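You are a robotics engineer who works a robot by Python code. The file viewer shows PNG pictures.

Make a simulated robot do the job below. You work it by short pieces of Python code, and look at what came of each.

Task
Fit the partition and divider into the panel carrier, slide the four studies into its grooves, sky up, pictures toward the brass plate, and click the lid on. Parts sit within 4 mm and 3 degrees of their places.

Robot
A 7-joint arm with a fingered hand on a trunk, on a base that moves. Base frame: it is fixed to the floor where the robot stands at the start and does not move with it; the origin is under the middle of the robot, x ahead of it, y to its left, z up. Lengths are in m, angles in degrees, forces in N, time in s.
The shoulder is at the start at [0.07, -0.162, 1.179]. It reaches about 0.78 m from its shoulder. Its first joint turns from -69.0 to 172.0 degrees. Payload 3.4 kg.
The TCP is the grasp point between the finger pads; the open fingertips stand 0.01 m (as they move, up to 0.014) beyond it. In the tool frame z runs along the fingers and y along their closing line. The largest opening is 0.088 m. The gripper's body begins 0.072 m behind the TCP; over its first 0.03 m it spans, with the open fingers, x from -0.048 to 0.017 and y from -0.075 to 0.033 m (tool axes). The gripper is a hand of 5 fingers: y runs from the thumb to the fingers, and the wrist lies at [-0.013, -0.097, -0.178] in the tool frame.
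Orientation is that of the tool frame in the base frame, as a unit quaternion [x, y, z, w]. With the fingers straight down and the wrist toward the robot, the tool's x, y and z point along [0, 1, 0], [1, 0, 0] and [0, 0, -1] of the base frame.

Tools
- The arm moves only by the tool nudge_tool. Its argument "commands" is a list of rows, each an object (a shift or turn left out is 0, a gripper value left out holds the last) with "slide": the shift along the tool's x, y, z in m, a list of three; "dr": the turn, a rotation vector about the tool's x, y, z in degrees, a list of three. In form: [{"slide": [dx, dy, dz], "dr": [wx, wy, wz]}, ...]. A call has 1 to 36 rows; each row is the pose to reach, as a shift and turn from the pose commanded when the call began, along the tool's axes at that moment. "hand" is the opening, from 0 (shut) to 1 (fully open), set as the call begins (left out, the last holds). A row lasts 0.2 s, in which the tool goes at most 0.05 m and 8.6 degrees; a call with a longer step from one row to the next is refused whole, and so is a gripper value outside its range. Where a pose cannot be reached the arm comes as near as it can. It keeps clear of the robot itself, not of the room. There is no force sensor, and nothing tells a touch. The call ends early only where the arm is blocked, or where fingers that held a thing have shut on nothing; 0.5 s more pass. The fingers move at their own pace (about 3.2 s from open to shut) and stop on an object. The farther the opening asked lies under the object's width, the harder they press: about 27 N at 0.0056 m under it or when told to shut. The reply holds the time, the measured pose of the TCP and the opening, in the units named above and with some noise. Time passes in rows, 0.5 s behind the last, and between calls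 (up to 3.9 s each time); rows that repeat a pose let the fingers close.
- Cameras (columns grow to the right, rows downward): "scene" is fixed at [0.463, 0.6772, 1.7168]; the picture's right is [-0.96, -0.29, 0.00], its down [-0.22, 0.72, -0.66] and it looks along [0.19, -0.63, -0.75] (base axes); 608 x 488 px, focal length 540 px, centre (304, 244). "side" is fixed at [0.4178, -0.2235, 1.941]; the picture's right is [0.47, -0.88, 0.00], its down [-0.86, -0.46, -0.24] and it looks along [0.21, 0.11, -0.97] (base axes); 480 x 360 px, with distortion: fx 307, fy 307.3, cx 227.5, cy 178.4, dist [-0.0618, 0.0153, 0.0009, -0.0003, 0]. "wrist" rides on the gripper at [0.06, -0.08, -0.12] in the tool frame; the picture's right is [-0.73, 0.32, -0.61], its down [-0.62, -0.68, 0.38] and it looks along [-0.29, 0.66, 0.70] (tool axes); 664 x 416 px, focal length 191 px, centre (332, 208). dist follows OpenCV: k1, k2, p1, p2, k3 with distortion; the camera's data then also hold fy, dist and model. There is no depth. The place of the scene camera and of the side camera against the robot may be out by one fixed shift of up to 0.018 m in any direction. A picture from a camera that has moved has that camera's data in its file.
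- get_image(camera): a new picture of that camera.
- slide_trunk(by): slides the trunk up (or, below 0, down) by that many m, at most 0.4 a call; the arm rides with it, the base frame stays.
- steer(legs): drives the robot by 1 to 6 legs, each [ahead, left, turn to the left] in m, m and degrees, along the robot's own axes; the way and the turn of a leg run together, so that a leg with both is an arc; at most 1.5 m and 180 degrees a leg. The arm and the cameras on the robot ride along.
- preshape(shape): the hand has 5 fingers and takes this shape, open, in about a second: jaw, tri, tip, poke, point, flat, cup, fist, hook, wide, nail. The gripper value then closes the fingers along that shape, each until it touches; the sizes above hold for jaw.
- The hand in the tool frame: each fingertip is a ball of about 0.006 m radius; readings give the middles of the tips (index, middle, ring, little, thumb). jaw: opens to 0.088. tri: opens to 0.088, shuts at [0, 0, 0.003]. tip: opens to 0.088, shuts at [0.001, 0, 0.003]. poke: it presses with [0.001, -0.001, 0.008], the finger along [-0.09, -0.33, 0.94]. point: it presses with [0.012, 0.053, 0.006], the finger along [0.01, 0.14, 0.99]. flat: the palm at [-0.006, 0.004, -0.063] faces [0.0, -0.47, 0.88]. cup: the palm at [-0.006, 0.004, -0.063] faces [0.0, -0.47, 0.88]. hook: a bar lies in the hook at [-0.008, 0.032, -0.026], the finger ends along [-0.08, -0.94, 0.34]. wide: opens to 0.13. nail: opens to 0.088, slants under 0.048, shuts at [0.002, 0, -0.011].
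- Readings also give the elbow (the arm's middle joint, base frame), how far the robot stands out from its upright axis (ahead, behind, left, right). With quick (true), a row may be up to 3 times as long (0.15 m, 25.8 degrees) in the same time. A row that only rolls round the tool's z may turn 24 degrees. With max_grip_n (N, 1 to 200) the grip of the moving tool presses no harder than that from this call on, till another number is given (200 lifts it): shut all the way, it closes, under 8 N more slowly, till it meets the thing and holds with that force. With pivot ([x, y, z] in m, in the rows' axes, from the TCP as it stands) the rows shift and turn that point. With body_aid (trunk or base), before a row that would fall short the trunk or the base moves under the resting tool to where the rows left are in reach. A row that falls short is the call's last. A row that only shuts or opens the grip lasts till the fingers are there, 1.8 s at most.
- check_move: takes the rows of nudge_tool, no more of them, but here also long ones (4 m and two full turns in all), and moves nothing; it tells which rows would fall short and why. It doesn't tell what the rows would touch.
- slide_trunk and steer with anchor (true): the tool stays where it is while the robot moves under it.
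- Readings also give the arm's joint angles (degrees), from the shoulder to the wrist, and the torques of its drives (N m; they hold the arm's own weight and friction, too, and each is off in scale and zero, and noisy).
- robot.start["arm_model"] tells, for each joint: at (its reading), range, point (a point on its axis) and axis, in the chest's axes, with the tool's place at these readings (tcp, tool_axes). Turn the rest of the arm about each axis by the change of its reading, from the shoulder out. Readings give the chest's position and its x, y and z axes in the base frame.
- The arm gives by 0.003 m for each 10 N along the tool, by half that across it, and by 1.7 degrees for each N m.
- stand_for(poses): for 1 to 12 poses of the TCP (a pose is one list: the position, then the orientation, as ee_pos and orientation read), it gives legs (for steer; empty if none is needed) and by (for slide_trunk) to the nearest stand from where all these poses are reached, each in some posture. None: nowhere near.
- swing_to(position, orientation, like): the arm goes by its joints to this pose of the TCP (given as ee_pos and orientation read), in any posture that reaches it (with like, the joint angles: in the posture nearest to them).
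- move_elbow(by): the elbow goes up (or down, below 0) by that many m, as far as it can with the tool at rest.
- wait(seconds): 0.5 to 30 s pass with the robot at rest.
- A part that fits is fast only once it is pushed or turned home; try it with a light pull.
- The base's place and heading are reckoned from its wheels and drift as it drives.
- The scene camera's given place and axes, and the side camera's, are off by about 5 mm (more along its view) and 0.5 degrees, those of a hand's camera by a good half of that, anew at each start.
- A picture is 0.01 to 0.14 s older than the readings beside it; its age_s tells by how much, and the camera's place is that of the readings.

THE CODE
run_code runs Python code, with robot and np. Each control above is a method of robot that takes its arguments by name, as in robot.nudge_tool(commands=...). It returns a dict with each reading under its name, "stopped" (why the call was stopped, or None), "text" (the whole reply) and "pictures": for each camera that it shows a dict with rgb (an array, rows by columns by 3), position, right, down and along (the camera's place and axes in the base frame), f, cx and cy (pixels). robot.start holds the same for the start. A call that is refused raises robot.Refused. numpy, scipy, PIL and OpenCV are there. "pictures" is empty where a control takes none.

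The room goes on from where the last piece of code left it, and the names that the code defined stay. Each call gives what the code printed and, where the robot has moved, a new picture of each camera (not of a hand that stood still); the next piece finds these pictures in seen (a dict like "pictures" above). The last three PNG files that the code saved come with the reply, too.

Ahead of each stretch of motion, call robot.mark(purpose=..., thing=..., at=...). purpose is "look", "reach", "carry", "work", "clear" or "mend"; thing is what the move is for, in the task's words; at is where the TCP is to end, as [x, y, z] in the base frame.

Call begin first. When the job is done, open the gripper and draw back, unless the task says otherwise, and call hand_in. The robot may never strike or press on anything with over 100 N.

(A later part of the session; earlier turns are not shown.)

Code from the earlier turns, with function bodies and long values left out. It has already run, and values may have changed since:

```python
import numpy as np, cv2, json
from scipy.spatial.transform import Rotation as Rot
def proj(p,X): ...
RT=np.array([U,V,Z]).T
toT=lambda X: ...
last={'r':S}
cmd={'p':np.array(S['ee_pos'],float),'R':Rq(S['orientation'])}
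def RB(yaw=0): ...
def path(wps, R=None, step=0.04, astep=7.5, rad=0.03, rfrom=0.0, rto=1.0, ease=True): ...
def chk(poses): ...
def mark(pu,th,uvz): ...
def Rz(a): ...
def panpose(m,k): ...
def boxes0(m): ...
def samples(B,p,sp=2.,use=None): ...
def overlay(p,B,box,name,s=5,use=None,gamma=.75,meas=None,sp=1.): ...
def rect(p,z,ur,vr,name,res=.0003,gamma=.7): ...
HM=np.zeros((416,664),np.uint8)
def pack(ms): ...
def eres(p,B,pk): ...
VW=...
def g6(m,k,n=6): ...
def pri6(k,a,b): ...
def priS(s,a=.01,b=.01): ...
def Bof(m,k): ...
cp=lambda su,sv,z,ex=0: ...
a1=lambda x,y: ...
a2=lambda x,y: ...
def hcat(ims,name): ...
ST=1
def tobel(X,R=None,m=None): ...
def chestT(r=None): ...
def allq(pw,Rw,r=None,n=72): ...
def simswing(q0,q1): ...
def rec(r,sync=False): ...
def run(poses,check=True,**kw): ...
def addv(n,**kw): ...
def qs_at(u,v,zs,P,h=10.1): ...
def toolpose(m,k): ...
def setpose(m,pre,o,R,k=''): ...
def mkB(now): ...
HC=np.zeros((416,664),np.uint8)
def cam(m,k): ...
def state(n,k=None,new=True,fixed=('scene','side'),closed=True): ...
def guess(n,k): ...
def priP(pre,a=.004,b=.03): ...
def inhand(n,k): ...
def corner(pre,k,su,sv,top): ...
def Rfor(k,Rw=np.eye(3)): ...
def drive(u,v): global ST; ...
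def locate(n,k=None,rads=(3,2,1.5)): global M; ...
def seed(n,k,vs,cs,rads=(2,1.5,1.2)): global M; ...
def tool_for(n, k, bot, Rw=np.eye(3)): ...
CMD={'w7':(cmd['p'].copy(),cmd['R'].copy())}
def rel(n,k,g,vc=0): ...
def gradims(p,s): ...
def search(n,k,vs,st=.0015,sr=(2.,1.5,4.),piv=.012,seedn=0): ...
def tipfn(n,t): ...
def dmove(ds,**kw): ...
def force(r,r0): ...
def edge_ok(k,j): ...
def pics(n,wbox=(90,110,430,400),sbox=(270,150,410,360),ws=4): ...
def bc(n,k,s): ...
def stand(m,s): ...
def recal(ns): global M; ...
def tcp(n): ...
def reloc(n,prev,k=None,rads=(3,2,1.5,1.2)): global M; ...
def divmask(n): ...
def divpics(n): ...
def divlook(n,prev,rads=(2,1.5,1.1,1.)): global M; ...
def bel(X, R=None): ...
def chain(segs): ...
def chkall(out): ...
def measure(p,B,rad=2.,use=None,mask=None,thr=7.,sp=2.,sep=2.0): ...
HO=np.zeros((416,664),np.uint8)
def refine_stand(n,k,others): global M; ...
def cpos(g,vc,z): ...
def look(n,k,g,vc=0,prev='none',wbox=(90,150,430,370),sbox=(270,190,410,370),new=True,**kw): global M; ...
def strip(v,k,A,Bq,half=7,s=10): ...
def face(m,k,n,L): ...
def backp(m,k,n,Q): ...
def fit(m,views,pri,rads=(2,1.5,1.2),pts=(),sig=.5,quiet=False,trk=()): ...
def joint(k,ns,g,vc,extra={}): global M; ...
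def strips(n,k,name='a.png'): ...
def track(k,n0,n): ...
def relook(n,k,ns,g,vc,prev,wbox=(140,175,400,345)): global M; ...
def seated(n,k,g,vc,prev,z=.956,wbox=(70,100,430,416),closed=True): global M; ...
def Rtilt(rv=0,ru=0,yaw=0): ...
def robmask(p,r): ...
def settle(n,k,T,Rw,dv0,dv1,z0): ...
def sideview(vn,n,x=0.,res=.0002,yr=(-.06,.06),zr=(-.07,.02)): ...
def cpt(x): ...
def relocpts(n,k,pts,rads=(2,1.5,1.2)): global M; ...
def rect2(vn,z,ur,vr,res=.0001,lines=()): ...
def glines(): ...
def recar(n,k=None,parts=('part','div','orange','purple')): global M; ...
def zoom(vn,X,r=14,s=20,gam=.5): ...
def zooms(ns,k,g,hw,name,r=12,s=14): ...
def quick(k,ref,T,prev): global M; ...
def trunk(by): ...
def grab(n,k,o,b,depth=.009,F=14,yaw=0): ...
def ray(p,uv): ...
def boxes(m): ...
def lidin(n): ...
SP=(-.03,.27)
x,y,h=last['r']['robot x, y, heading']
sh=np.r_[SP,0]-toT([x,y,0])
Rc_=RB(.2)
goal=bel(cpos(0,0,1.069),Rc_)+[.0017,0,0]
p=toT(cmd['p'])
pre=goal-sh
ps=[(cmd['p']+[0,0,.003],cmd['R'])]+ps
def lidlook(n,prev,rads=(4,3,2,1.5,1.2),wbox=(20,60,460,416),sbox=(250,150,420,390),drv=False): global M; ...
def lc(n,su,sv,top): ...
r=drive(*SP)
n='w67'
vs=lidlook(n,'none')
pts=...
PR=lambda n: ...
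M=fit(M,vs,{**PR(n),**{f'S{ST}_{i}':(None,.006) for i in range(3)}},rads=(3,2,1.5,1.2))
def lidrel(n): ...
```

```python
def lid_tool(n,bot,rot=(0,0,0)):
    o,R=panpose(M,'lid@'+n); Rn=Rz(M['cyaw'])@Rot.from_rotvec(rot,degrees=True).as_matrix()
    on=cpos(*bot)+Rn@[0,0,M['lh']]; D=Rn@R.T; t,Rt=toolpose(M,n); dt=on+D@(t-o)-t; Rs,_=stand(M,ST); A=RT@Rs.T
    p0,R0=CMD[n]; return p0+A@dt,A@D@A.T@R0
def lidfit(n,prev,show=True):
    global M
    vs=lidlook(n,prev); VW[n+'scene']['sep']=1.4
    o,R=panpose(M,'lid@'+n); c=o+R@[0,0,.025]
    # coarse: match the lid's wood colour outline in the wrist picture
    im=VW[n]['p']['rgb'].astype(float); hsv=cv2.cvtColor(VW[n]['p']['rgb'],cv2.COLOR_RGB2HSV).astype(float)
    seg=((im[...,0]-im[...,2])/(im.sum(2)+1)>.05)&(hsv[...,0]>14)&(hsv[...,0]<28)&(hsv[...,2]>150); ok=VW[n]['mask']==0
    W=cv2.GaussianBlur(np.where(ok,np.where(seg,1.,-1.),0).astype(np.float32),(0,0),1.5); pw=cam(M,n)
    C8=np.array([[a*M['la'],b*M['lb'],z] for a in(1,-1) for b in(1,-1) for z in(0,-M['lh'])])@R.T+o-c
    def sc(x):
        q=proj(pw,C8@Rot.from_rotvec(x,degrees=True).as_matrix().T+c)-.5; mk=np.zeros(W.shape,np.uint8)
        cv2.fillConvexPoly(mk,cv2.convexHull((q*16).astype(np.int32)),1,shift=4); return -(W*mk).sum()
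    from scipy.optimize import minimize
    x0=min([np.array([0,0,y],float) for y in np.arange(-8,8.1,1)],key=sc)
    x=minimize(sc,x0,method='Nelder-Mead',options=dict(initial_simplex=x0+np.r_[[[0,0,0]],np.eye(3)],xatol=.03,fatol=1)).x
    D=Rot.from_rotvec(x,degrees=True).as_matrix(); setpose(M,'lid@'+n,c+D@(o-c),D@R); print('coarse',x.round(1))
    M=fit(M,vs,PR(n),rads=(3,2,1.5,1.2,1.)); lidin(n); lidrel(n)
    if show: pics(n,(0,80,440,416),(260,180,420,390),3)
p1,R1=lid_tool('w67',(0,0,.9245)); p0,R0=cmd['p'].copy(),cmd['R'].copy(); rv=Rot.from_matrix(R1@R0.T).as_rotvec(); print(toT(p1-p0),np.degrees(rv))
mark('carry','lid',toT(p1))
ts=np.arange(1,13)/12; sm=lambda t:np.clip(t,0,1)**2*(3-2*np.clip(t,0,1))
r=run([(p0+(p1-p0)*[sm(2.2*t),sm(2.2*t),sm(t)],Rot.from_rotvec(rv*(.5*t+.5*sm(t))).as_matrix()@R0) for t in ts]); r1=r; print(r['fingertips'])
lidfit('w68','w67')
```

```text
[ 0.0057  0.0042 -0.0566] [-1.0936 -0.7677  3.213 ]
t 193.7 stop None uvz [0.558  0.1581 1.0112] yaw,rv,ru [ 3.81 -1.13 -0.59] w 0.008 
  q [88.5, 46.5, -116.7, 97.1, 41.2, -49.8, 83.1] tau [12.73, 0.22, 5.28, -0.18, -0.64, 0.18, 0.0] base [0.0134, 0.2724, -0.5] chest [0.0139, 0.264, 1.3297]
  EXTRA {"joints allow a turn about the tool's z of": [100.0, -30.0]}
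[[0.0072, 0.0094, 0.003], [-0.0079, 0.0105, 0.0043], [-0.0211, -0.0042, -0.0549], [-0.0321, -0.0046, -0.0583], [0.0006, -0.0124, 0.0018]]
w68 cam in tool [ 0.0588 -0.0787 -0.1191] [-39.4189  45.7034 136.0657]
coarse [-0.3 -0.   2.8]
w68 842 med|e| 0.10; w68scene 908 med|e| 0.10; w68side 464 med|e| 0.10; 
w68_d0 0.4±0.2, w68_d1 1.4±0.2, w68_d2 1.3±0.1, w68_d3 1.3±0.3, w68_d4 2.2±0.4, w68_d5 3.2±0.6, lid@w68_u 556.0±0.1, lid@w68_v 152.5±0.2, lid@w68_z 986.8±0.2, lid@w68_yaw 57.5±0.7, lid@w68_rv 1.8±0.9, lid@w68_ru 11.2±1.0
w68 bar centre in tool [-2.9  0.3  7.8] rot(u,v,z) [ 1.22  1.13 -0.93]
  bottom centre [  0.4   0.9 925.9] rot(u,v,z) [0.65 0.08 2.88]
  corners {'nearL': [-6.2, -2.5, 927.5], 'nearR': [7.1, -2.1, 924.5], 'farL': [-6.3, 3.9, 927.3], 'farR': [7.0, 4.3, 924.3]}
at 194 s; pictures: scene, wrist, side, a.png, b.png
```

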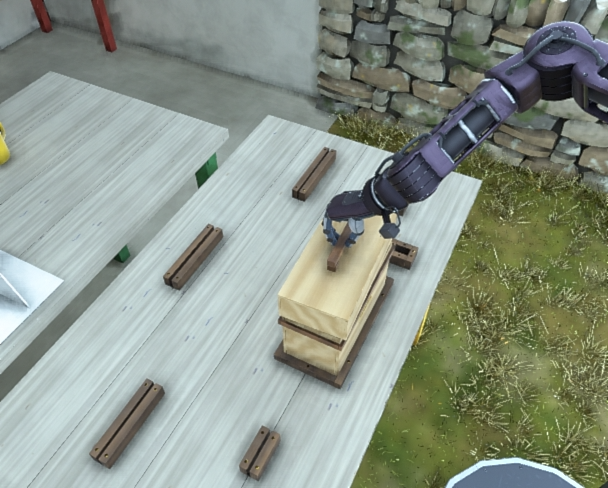

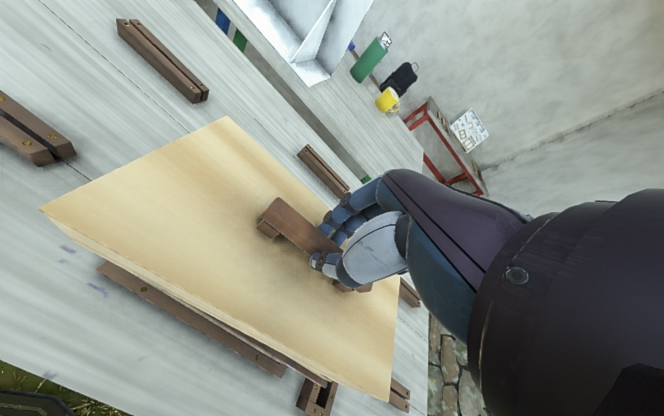

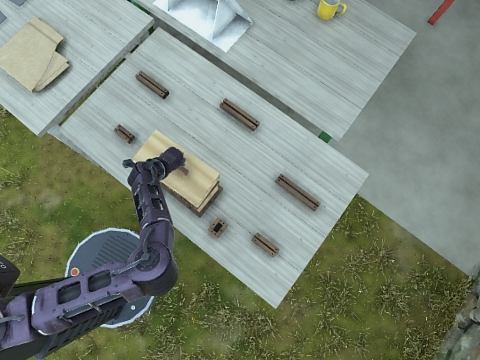

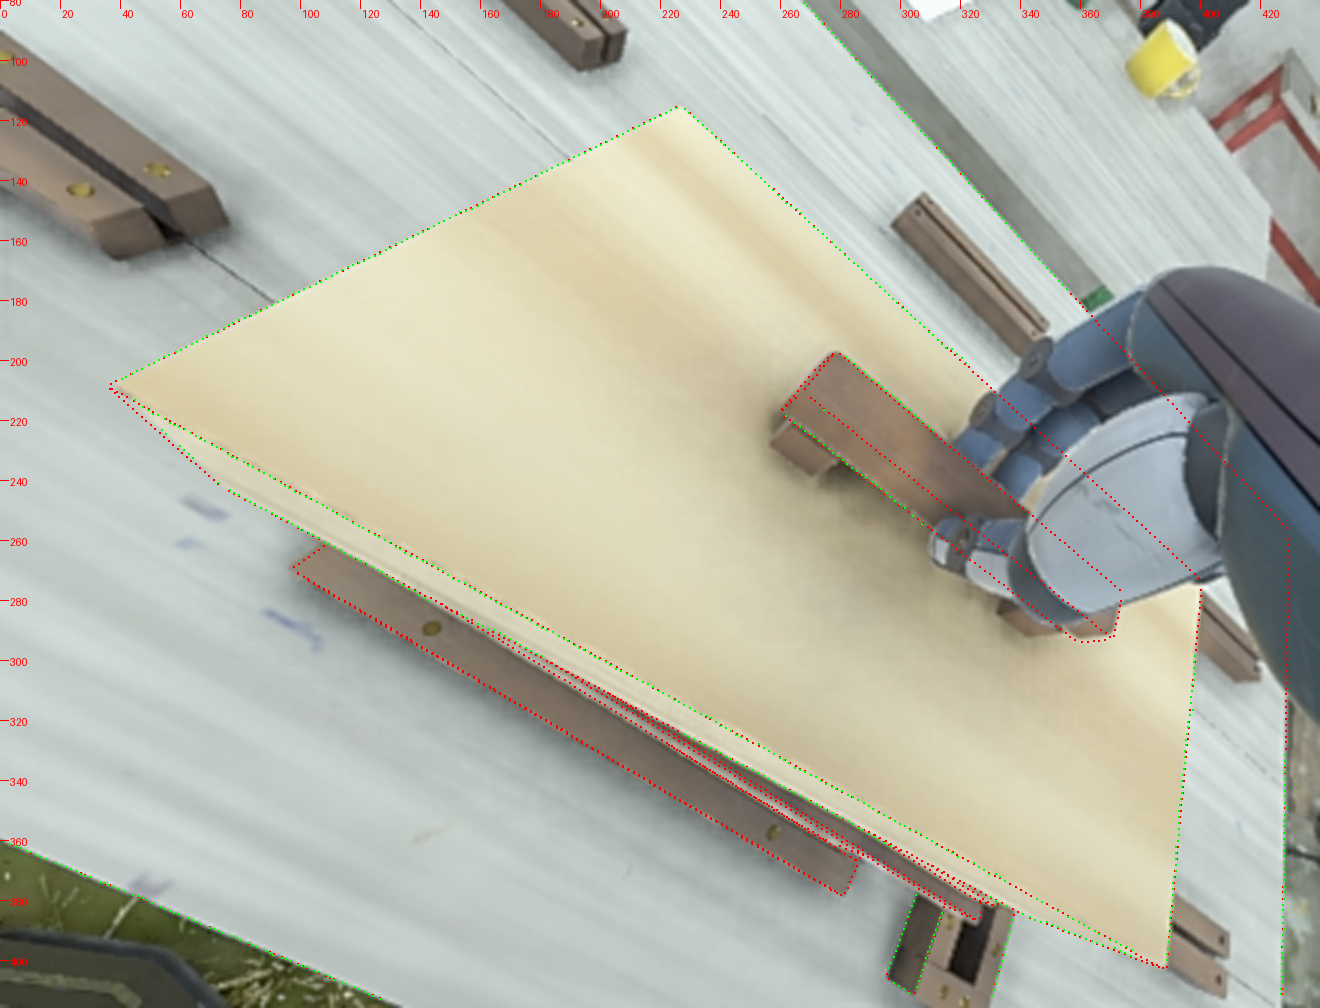

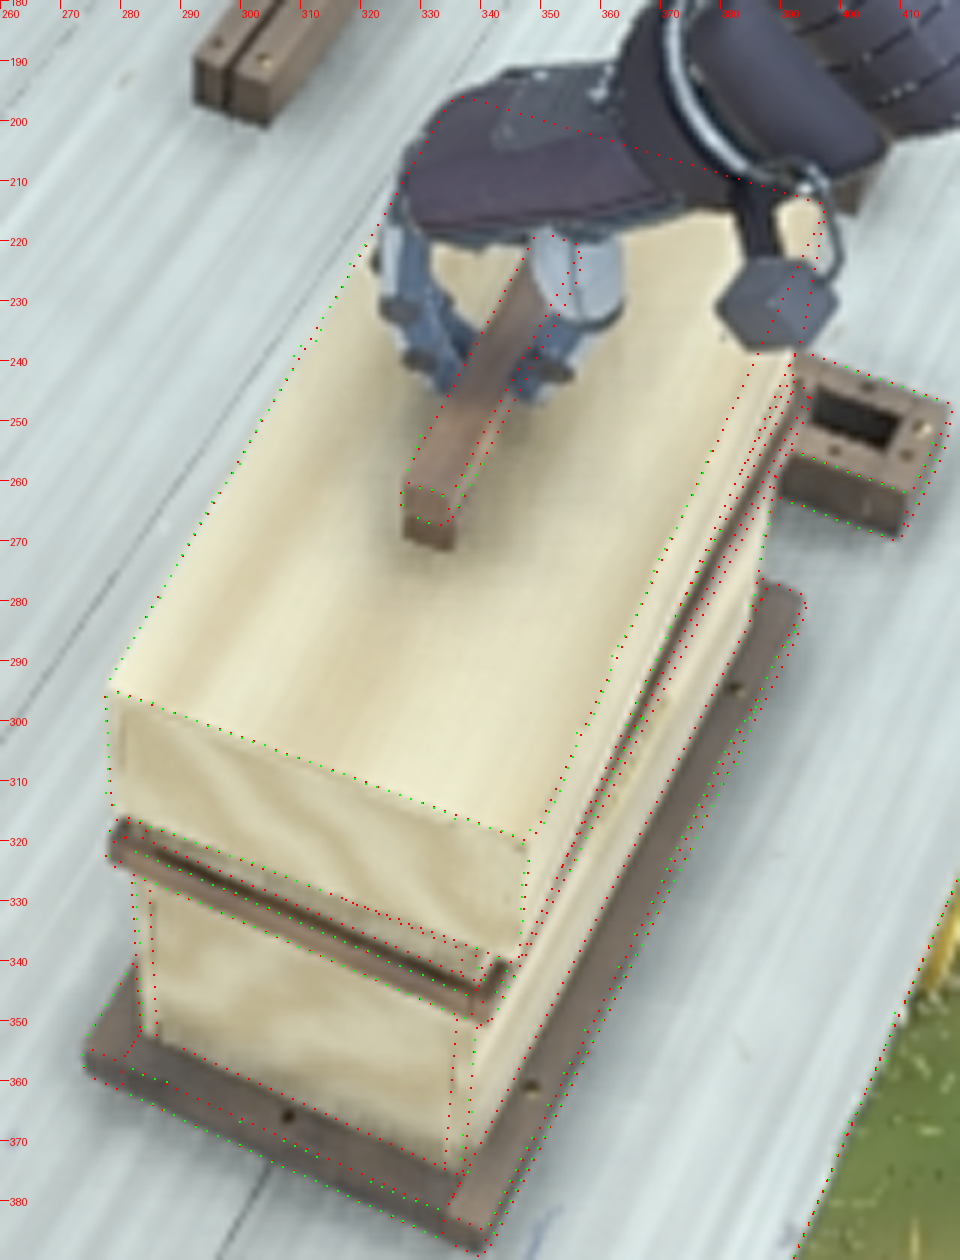

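```python
r=rec(robot.wait(seconds=.6)); print(r['fingertips']); lidfit('w69','w68',False)
```

```text
t 194.3 stop None uvz [0.558  0.1577 1.011 ] yaw,rv,ru [ 3.81 -1.15 -0.76] w 0.008 
  q [88.4, 46.5, -116.7, 97.1, 41.2, -49.8, 83.1] tau [13.63, 0.34, 5.33, 0.06, -0.57, 0.13, 0.01] base [0.0134, 0.2724, -0.5] chest [0.0139, 0.264, 1.3297]
[[0.0072, 0.0094, 0.003], [-0.0079, 0.0105, 0.0043], [-0.0211, -0.0042, -0.0549], [-0.0321, -0.0046, -0.0583], [0.0006, -0.0124, 0.0018]]
w69 cam in tool [ 0.0584 -0.0785 -0.1193] [-39.2735  45.7254 136.1799]
coarse [-0.5 -0.2 -0.2]
w69 840 med|e| 0.10; w69scene 898 med|e| 0.10; w69side 460 med|e| 0.10; 
w69_d0 0.3±0.2, w69_d1 1.5±0.2, w69_d2 1.0±0.2, w69_d3 1.2±0.3, w69_d4 2.1±0.4, w69_d5 3.2±0.6, lid@w69_u 556.0±0.1, lid@w69_v 152.0±0.2, lid@w69_z 986.4±0.2, lid@w69_yaw 56.8±0.8, lid@w69_rv 1.6±0.9, lid@w69_ru 7.9±0.9
w69 bar centre in tool [-2.9  0.3  7.8] rot(u,v,z) [ 1.06  1.13 -0.93]
  bottom centre [  0.4   0.2 925.5] rot(u,v,z) [0.45 0.07 2.84]
  corners {'nearL': [-6.1, -3.1, 926.6], 'nearR': [7.0, -2.8, 924.5], 'farL': [-6.3, 3.2, 926.5], 'farR': [6.9, 3.5, 924.4]}
at 194 s; pictures: scene, wrist, side
```

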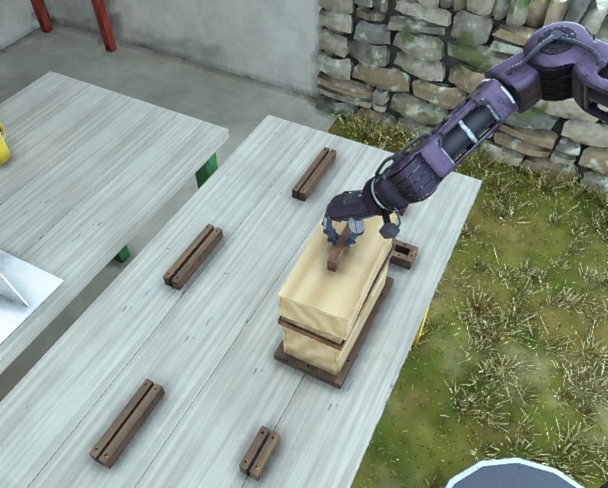

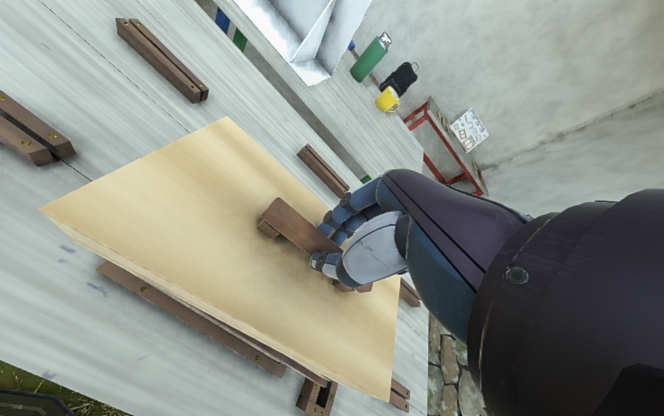

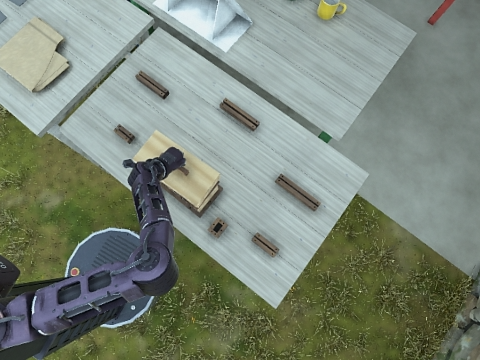

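```python
p1,R1=lid_tool('w69',(0,0,.9215),(.3,0,0)); p0,R0=cmd['p'].copy(),cmd['R'].copy(); rv=Rot.from_matrix(R1@R0.T).as_rotvec(); print(toT(p1-p0),np.degrees(rv))
mark('carry','lid',toT(p1))
r=run([(p0+(p1-p0)*t,Rot.from_rotvec(rv*t).as_matrix()@R0) for t in(.06,.17,.3,.44,.58,.72,.85,.95,1)]); r1=r; print(r['fingertips'])
lidfit('w70','w69')
```

```text
[-0.0004  0.0001 -0.004 ] [-0.1641 -0.0388 -2.8421]
t 196.2 stop None uvz [0.5579 0.1575 1.0061] yaw,rv,ru [ 1.44 -0.92 -1.05] w 0.0081 
  q [87.6, 45.8, -116.2, 96.9, 40.5, -52.1, 85.6] tau [13.04, 0.47, 5.26, -0.11, -0.61, 0.19, 0.0] base [0.0134, 0.2724, -0.5] chest [0.0139, 0.2641, 1.3297]
  EXTRA {"joints allow a turn about the tool's z of": [90.0, -30.0]}
[[0.0072, 0.0094, 0.003], [-0.0079, 0.0105, 0.0043], [-0.0211, -0.0042, -0.0549], [-0.0321, -0.0046, -0.0583], [-0.0009, -0.0115, 0.0015]]
w70 cam in tool [ 0.059  -0.0788 -0.1206] [-39.2967  45.612  136.1653]
coarse [ 0.1 -0.3  0.2]
w70 778 med|e| 0.10; w70scene 912 med|e| 0.10; w70side 460 med|e| 0.10; 
w70_d0 -0.2±0.2, w70_d1 1.5±0.2, w70_d2 0.4±0.2, w70_d3 0.4±0.3, w70_d4 0.0±0.4, w70_d5 2.1±0.5, lid@w70_u 554.9±0.1, lid@w70_v 151.9±0.2, lid@w70_z 982.4±0.2, lid@w70_yaw 19.5±0.7, lid@w70_rv 2.0±1.1, lid@w70_ru 6.7±1.1
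w70 bar centre in tool [-3.   0.4  7.8] rot(u,v,z) [ 1.34  1.01 -0.64]
  bottom centre [ -0.7  -0.  921.4] rot(u,v,z) [0.39 0.11 0.71]
  corners {'nearL': [-2.3, -0.8, 922.5], 'nearR': [0.9, -0.8, 920.7], 'farL': [-2.3, 0.8, 922.2], 'farR': [0.9, 0.8, 920.4]}
at 196 s; pictures: scene, wrist, side, a.png, b.png
```

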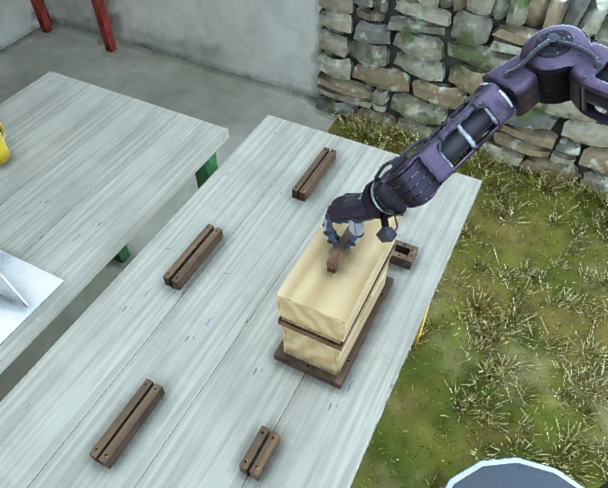

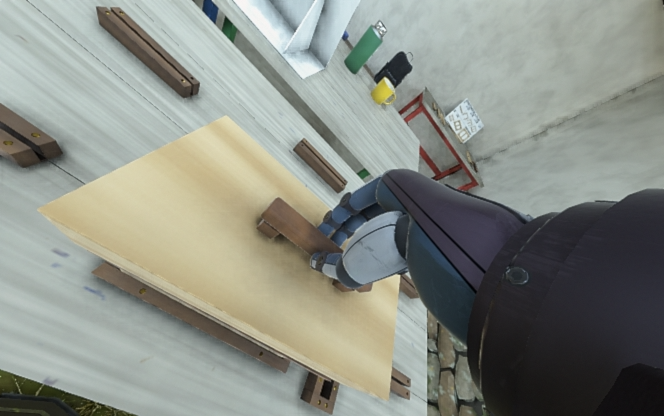

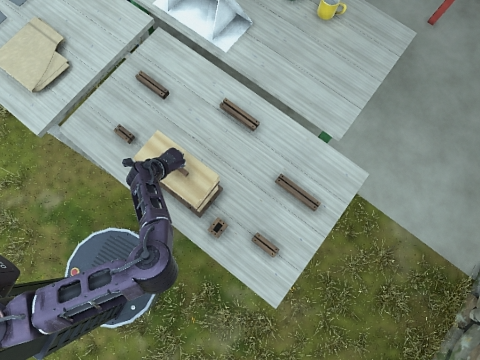

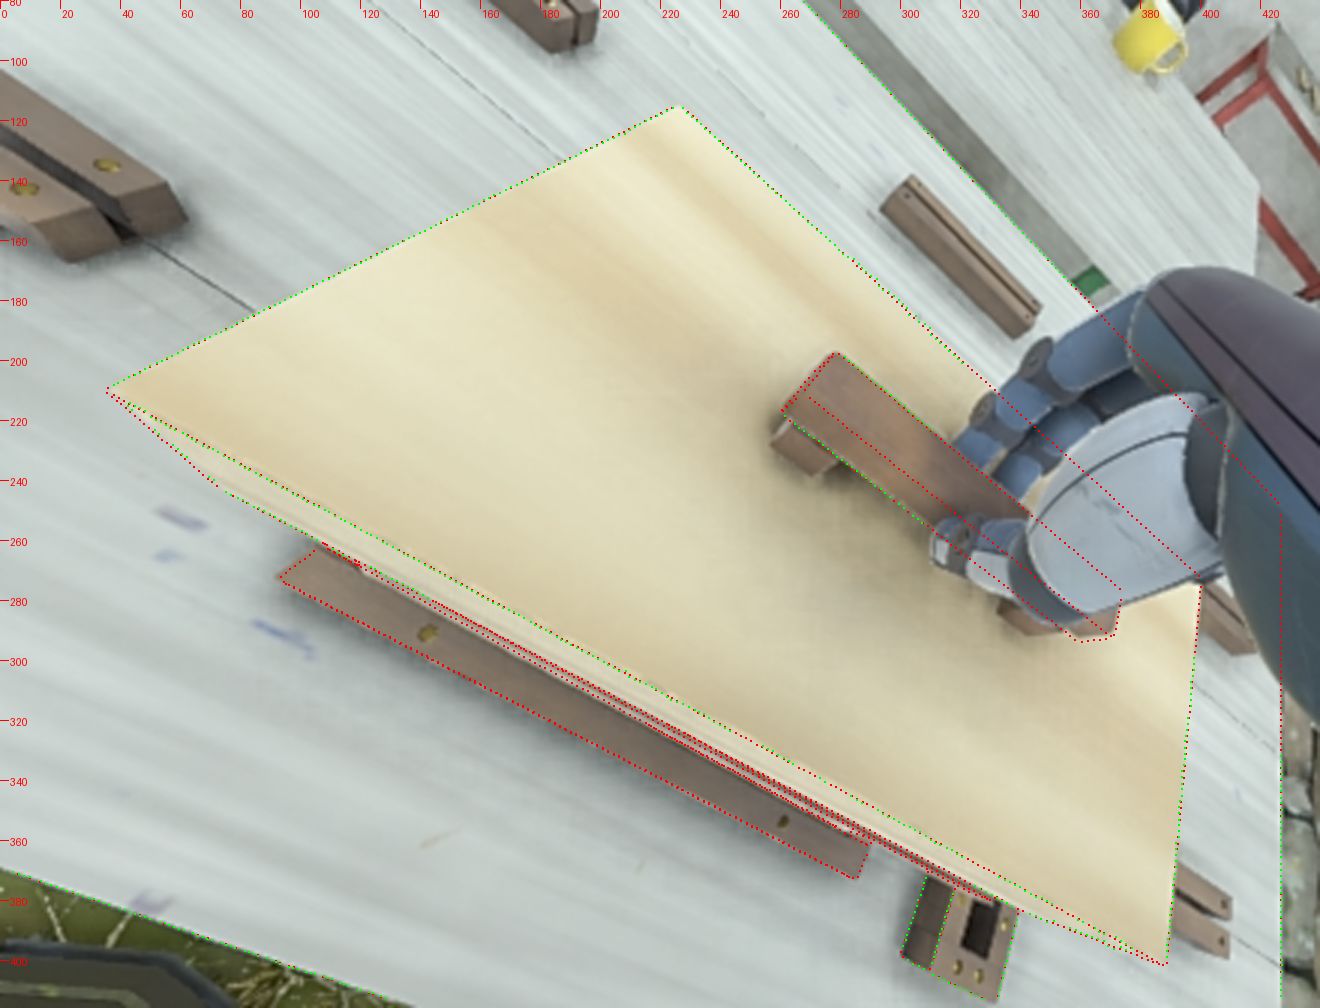

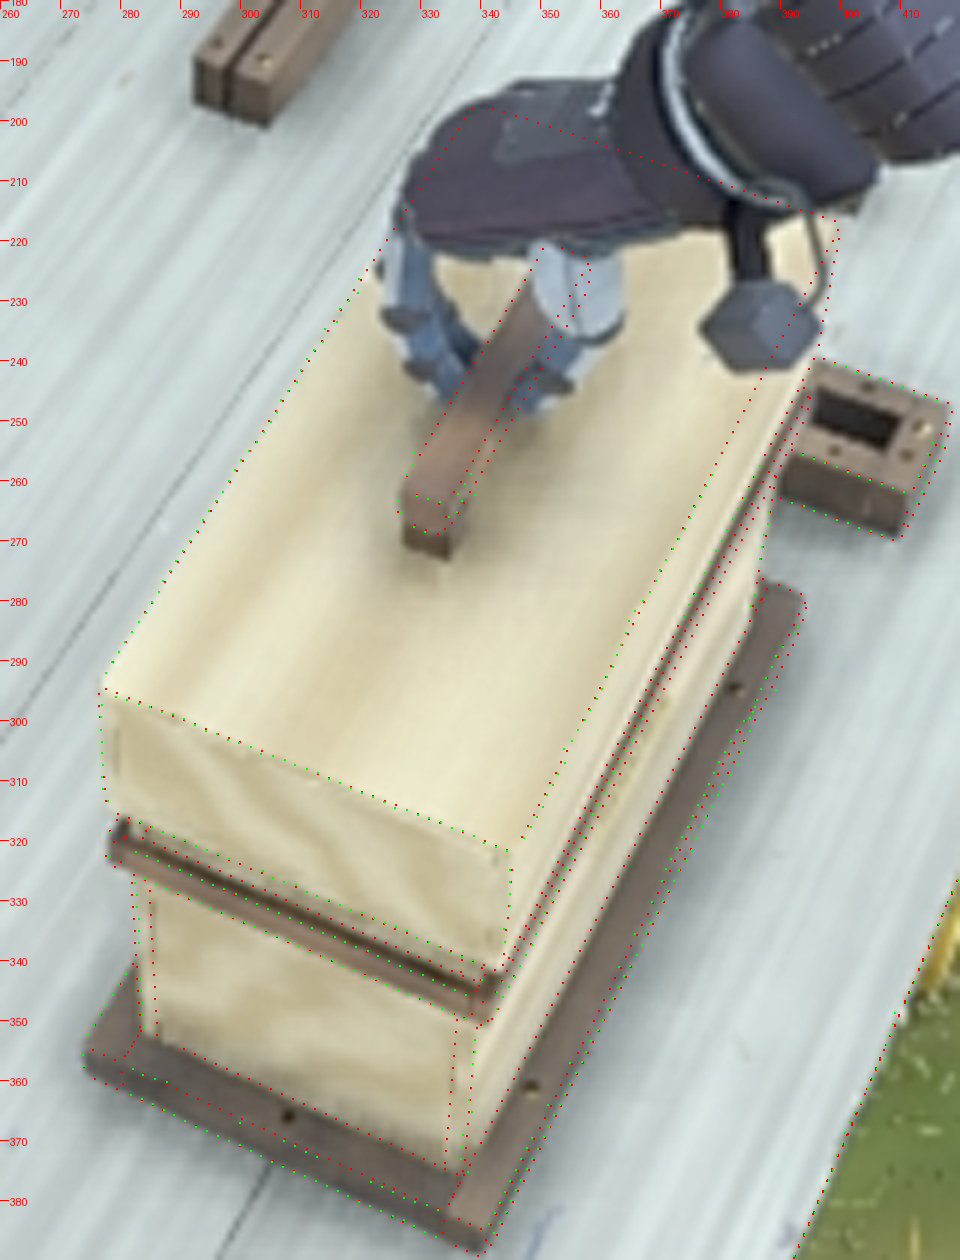

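```python
mark('carry','lid',toT(cmd['p'])+[.0005,0,-.0015])
r=dmove([(.0005*t,0,-.0015*t,-.65*t) for t in(.2,.5,.8,1)]); r1=r; print(r['fingertips'])
lidfit('w71','w70',False)
```

```text
t 197.3 stop None uvz [0.5584 0.1588 1.0042] yaw,rv,ru [ 0.31 -1.48 -1.08] w 0.0081 
  q [88.0, 45.2, -117.4, 97.0, 39.4, -52.6, 88.1] tau [12.89, -0.46, 5.13, -0.01, -0.67, 0.11, 0.09] base [0.0134, 0.2724, -0.5] chest [0.0139, 0.2642, 1.3293]
  EXTRA {"joints allow a turn about the tool's z of": [90.0, -40.0]}
[[0.0072, 0.0094, 0.003], [-0.0079, 0.0105, 0.0043], [-0.0211, -0.0042, -0.0549], [-0.0321, -0.0046, -0.0583], [-0.0009, -0.0115, 0.0015]]
w71 cam in tool [ 0.0581 -0.0785 -0.1201] [-39.4251  45.7221 136.0861]
coarse [-0.7 -0.   0.1]
w71 872 med|e| 0.10; w71scene 952 med|e| 0.10; w71side 465 med|e| 0.10; 
w71_d0 -0.2±0.1, w71_d1 1.4±0.2, w71_d2 1.2±0.1, w71_d3 -0.3±0.3, w71_d4 1.8±0.3, w71_d5 3.2±0.5, lid@w71_u 556.0±0.1, lid@w71_v 151.7±0.1, lid@w71_z 981.1±0.1, lid@w71_yaw 5.2±0.6, lid@w71_rv -4.7±0.8, lid@w71_ru 0.3±1.0
w71 bar centre in tool [-3.1  0.3  7.7] rot(u,v,z) [ 1.1   1.23 -0.41]
  bottom centre [  0.8  -0.6 920.1] rot(u,v,z) [ 0.01 -0.27 -0.11]
  corners {'nearL': [1.0, -0.4, 919.8], 'nearR': [0.5, -0.4, 919.8], 'farL': [1.0, -0.7, 920.4], 'farR': [0.5, -0.7, 920.4]}
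at 197 s; pictures: scene, wrist, side
```

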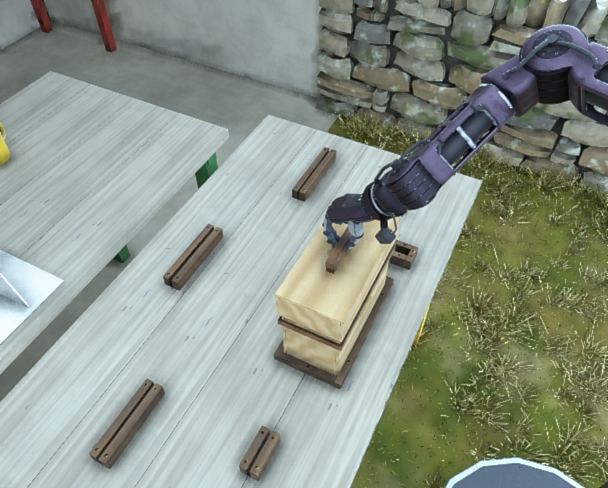

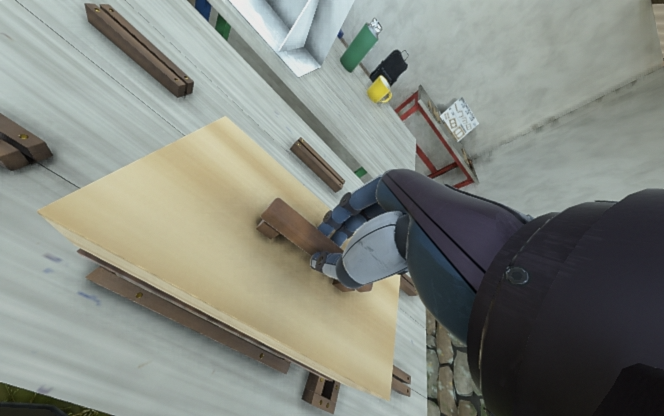

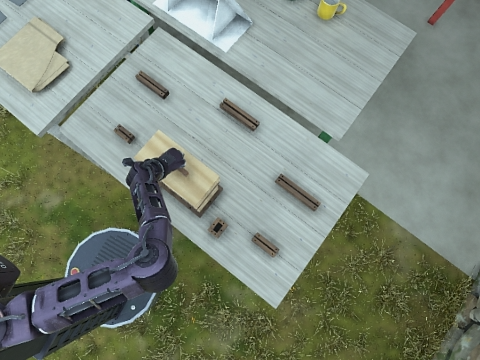

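```python
mark('work','lid',toT(cmd['p'])+[-.0004,.0003,-.009])
r=dmove([(-.0004,.0003,-z) for z in(.001,.003,.006,.009)]); print(r['fingertips'],force(r,r1),toT(np.array(r['ee_pos'])-cmd['p']))
lidfit('w72','w71')
```

```text
t 198.3 stop None uvz [0.5584 0.158  0.9958] yaw,rv,ru [ 0.38 -1.4  -1.01] w 0.0081 
  q [86.7, 44.7, -117.2, 96.0, 38.5, -52.1, 88.7] tau [13.2, -0.38, 5.39, -0.22, -0.57, 0.08, 0.02] base [0.0134, 0.2724, -0.5] chest [0.0139, 0.264, 1.3293]
  EXTRA {"joints allow a turn about the tool's z of": [100.0, -40.0]}
[[0.0072, 0.0094, 0.003], [-0.0079, 0.0105, 0.0043], [-0.0211, -0.0042, -0.0549], [-0.0321, -0.0046, -0.0583], [-0.0009, -0.0115, 0.0015]] [-0.6 -0.3  1. ] [ 0.0009 -0.0004 -0.0007]
w72 cam in tool [ 0.0609 -0.0792 -0.1202] [-39.488   45.7003 136.0645]
coarse [-0.1 -0.4  0.1]
w72 727 med|e| 0.10; w72scene 892 med|e| 0.10; w72side 464 med|e| 0.10; 
w72_d0 -0.3±0.2, w72_d1 0.6±0.2, w72_d2 1.1±0.2, w72_d3 -0.5±0.3, w72_d4 1.4±0.4, w72_d5 2.2±0.6, lid@w72_u 555.2±0.1, lid@w72_v 152.7±0.2, lid@w72_z 972.6±0.2, lid@w72_yaw 6.6±0.8, lid@w72_rv 0.2±1.7, lid@w72_ru 2.4±1.2
w72 bar centre in tool [-3.2  0.5  7.8] rot(u,v,z) [ 1.22  1.44 -0.34]
  bottom centre [ -0.3   0.6 911.6] rot(u,v,z) [ 0.14  0.01 -0.03]
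  corners {'nearL': [-0.2, 0.6, 912.0], 'nearR': [-0.4, 0.6, 911.3], 'farL': [-0.2, 0.5, 911.9], 'farR': [-0.4, 0.5, 911.3]}
at 198 s; pictures: scene, wrist, side, a.png, b.png
```

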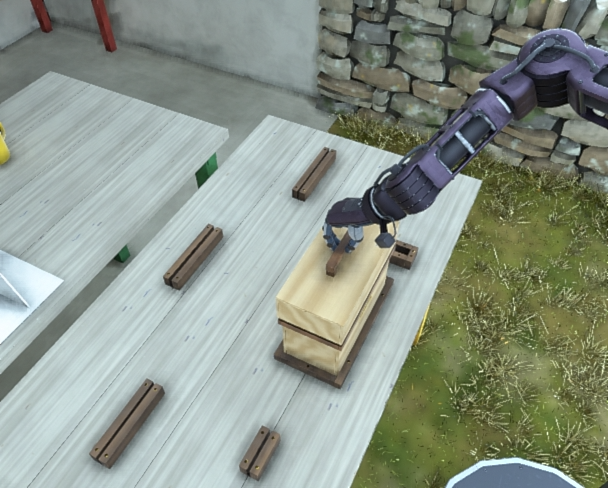

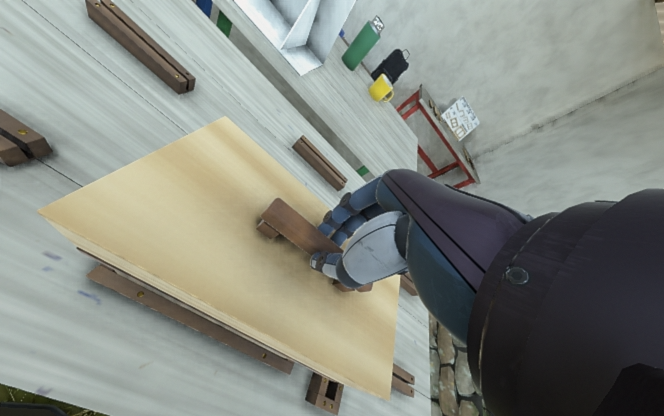

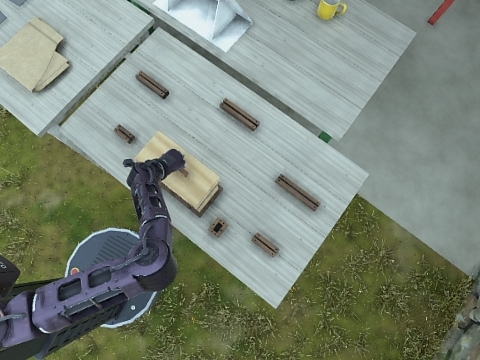

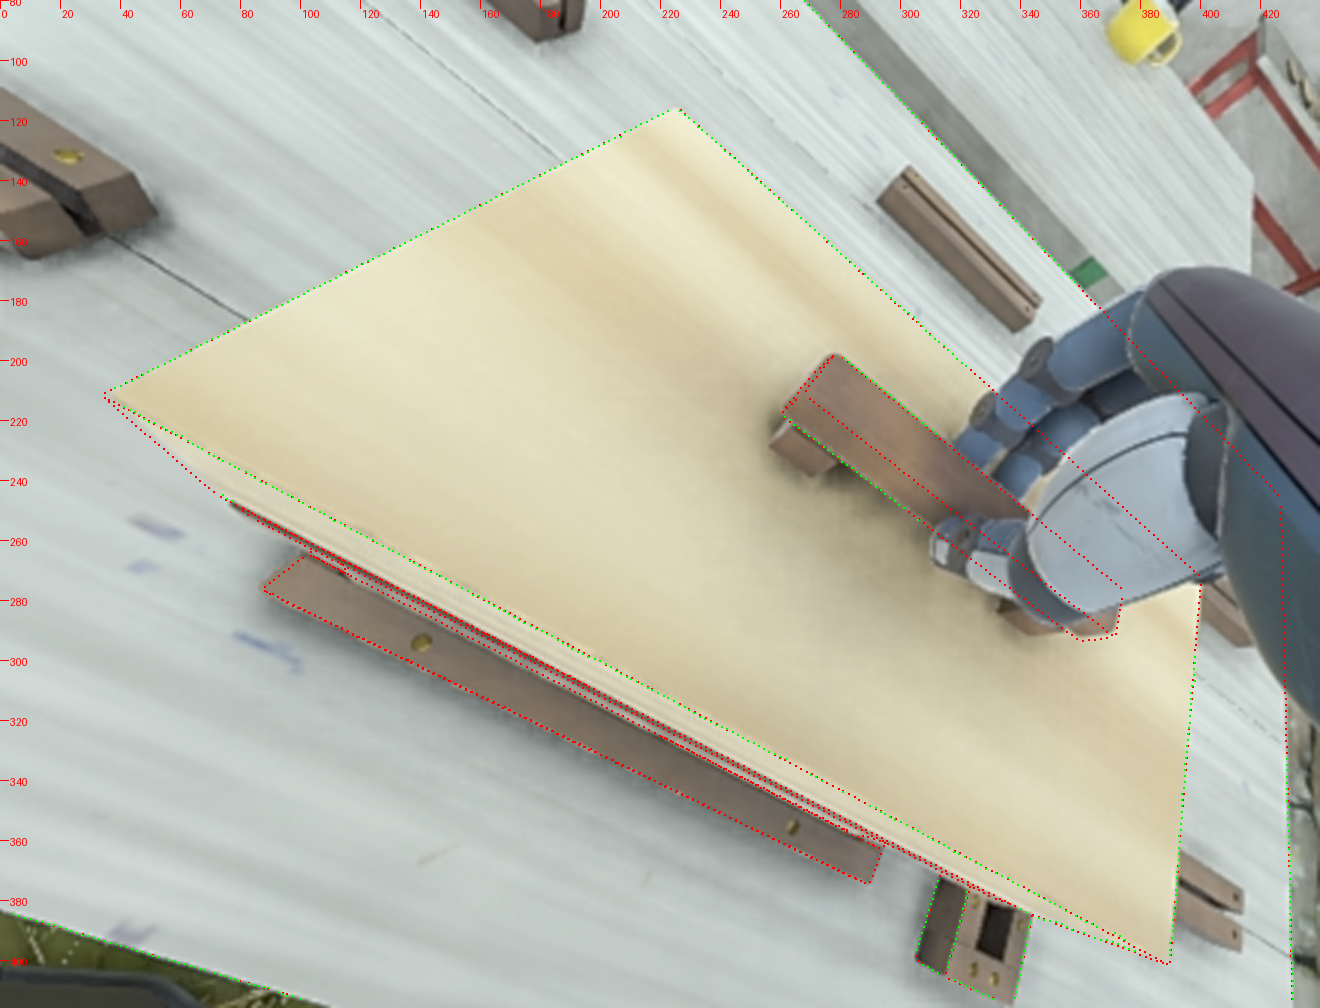

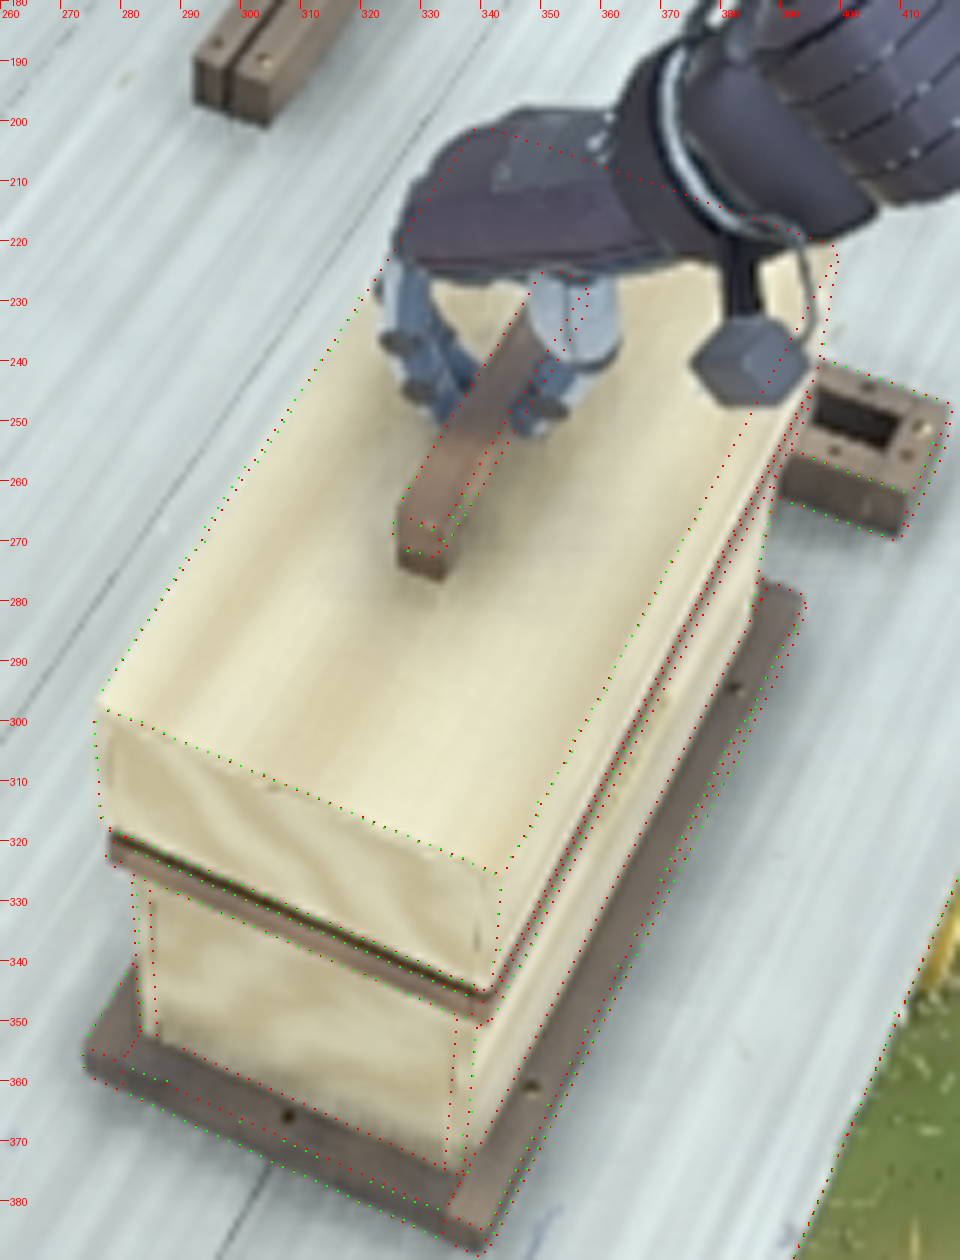

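```python
rF=last['r']; zF=toT(cmd['p'])[2]
mark('work','lid',toT(cmd['p'])+[0,0,-.0145])
r=dmove([(0,0,-z) for z in(.003,.006,.009,.012,.0145)],max_grip_n=26); print(r['fingertips'],force(r,rF),toT(np.array(r['ee_pos'])-cmd['p']))
lidfit('w73','w72')
```

```text
t 199.7 stop None uvz [0.5596 0.1572 0.9878] yaw,rv,ru [ 0.06 -1.8  -1.06] w 0.0076 
  q [85.1, 44.3, -116.8, 94.6, 37.2, -51.4, 89.3] tau [6.77, -2.01, 1.71, 1.87, 0.59, 0.89, -0.08] base [0.0134, 0.2724, -0.5] chest [0.0132, 0.2634, 1.3295]
  EXTRA {"joints allow a turn about the tool's z of": [100.0, -40.0]}
[[0.0129, 0.0091, 0.0014], [-0.0082, 0.0095, 0.0034], [-0.0211, -0.0042, -0.0549], [-0.0321, -0.0046, -0.0583], [0.001, -0.0129, 0.0032]] [ -1.6   3.9 -12.7] [ 0.0021 -0.0012  0.0058]
w73 cam in tool [ 0.0601 -0.0794 -0.1212] [-39.4662  45.508  136.0746]
coarse [0.9 1.  0.8]
w73 818 med|e| 0.10; w73scene 832 med|e| 0.10; w73side 462 med|e| 0.10; 
w73_d0 -0.3±0.2, w73_d1 -0.2±0.2, w73_d2 0.2±0.2, w73_d3 2.7±0.3, w73_d4 0.6±0.4, w73_d5 4.4±0.7, lid@w73_u 554.9±0.1, lid@w73_v 152.9±0.2, lid@w73_z 965.7±0.2, lid@w73_yaw 15.1±0.9, lid@w73_rv -1.5±0.9, lid@w73_ru 2.6±1.1
w73 bar centre in tool [-1.1 -0.8  6.5] rot(u,v,z) [1.13 1.65 0.34]
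  bottom centre [ -0.5   0.8 904.8] rot(u,v,z) [ 0.15 -0.09  0.45]
  corners {'nearL': [-1.6, 0.3, 905.0], 'nearR': [0.5, 0.3, 904.3], 'farL': [-1.6, 1.3, 905.2], 'farR': [0.5, 1.3, 904.5]}
at 200 s; pictures: scene, wrist, side, a.png, b.png
```

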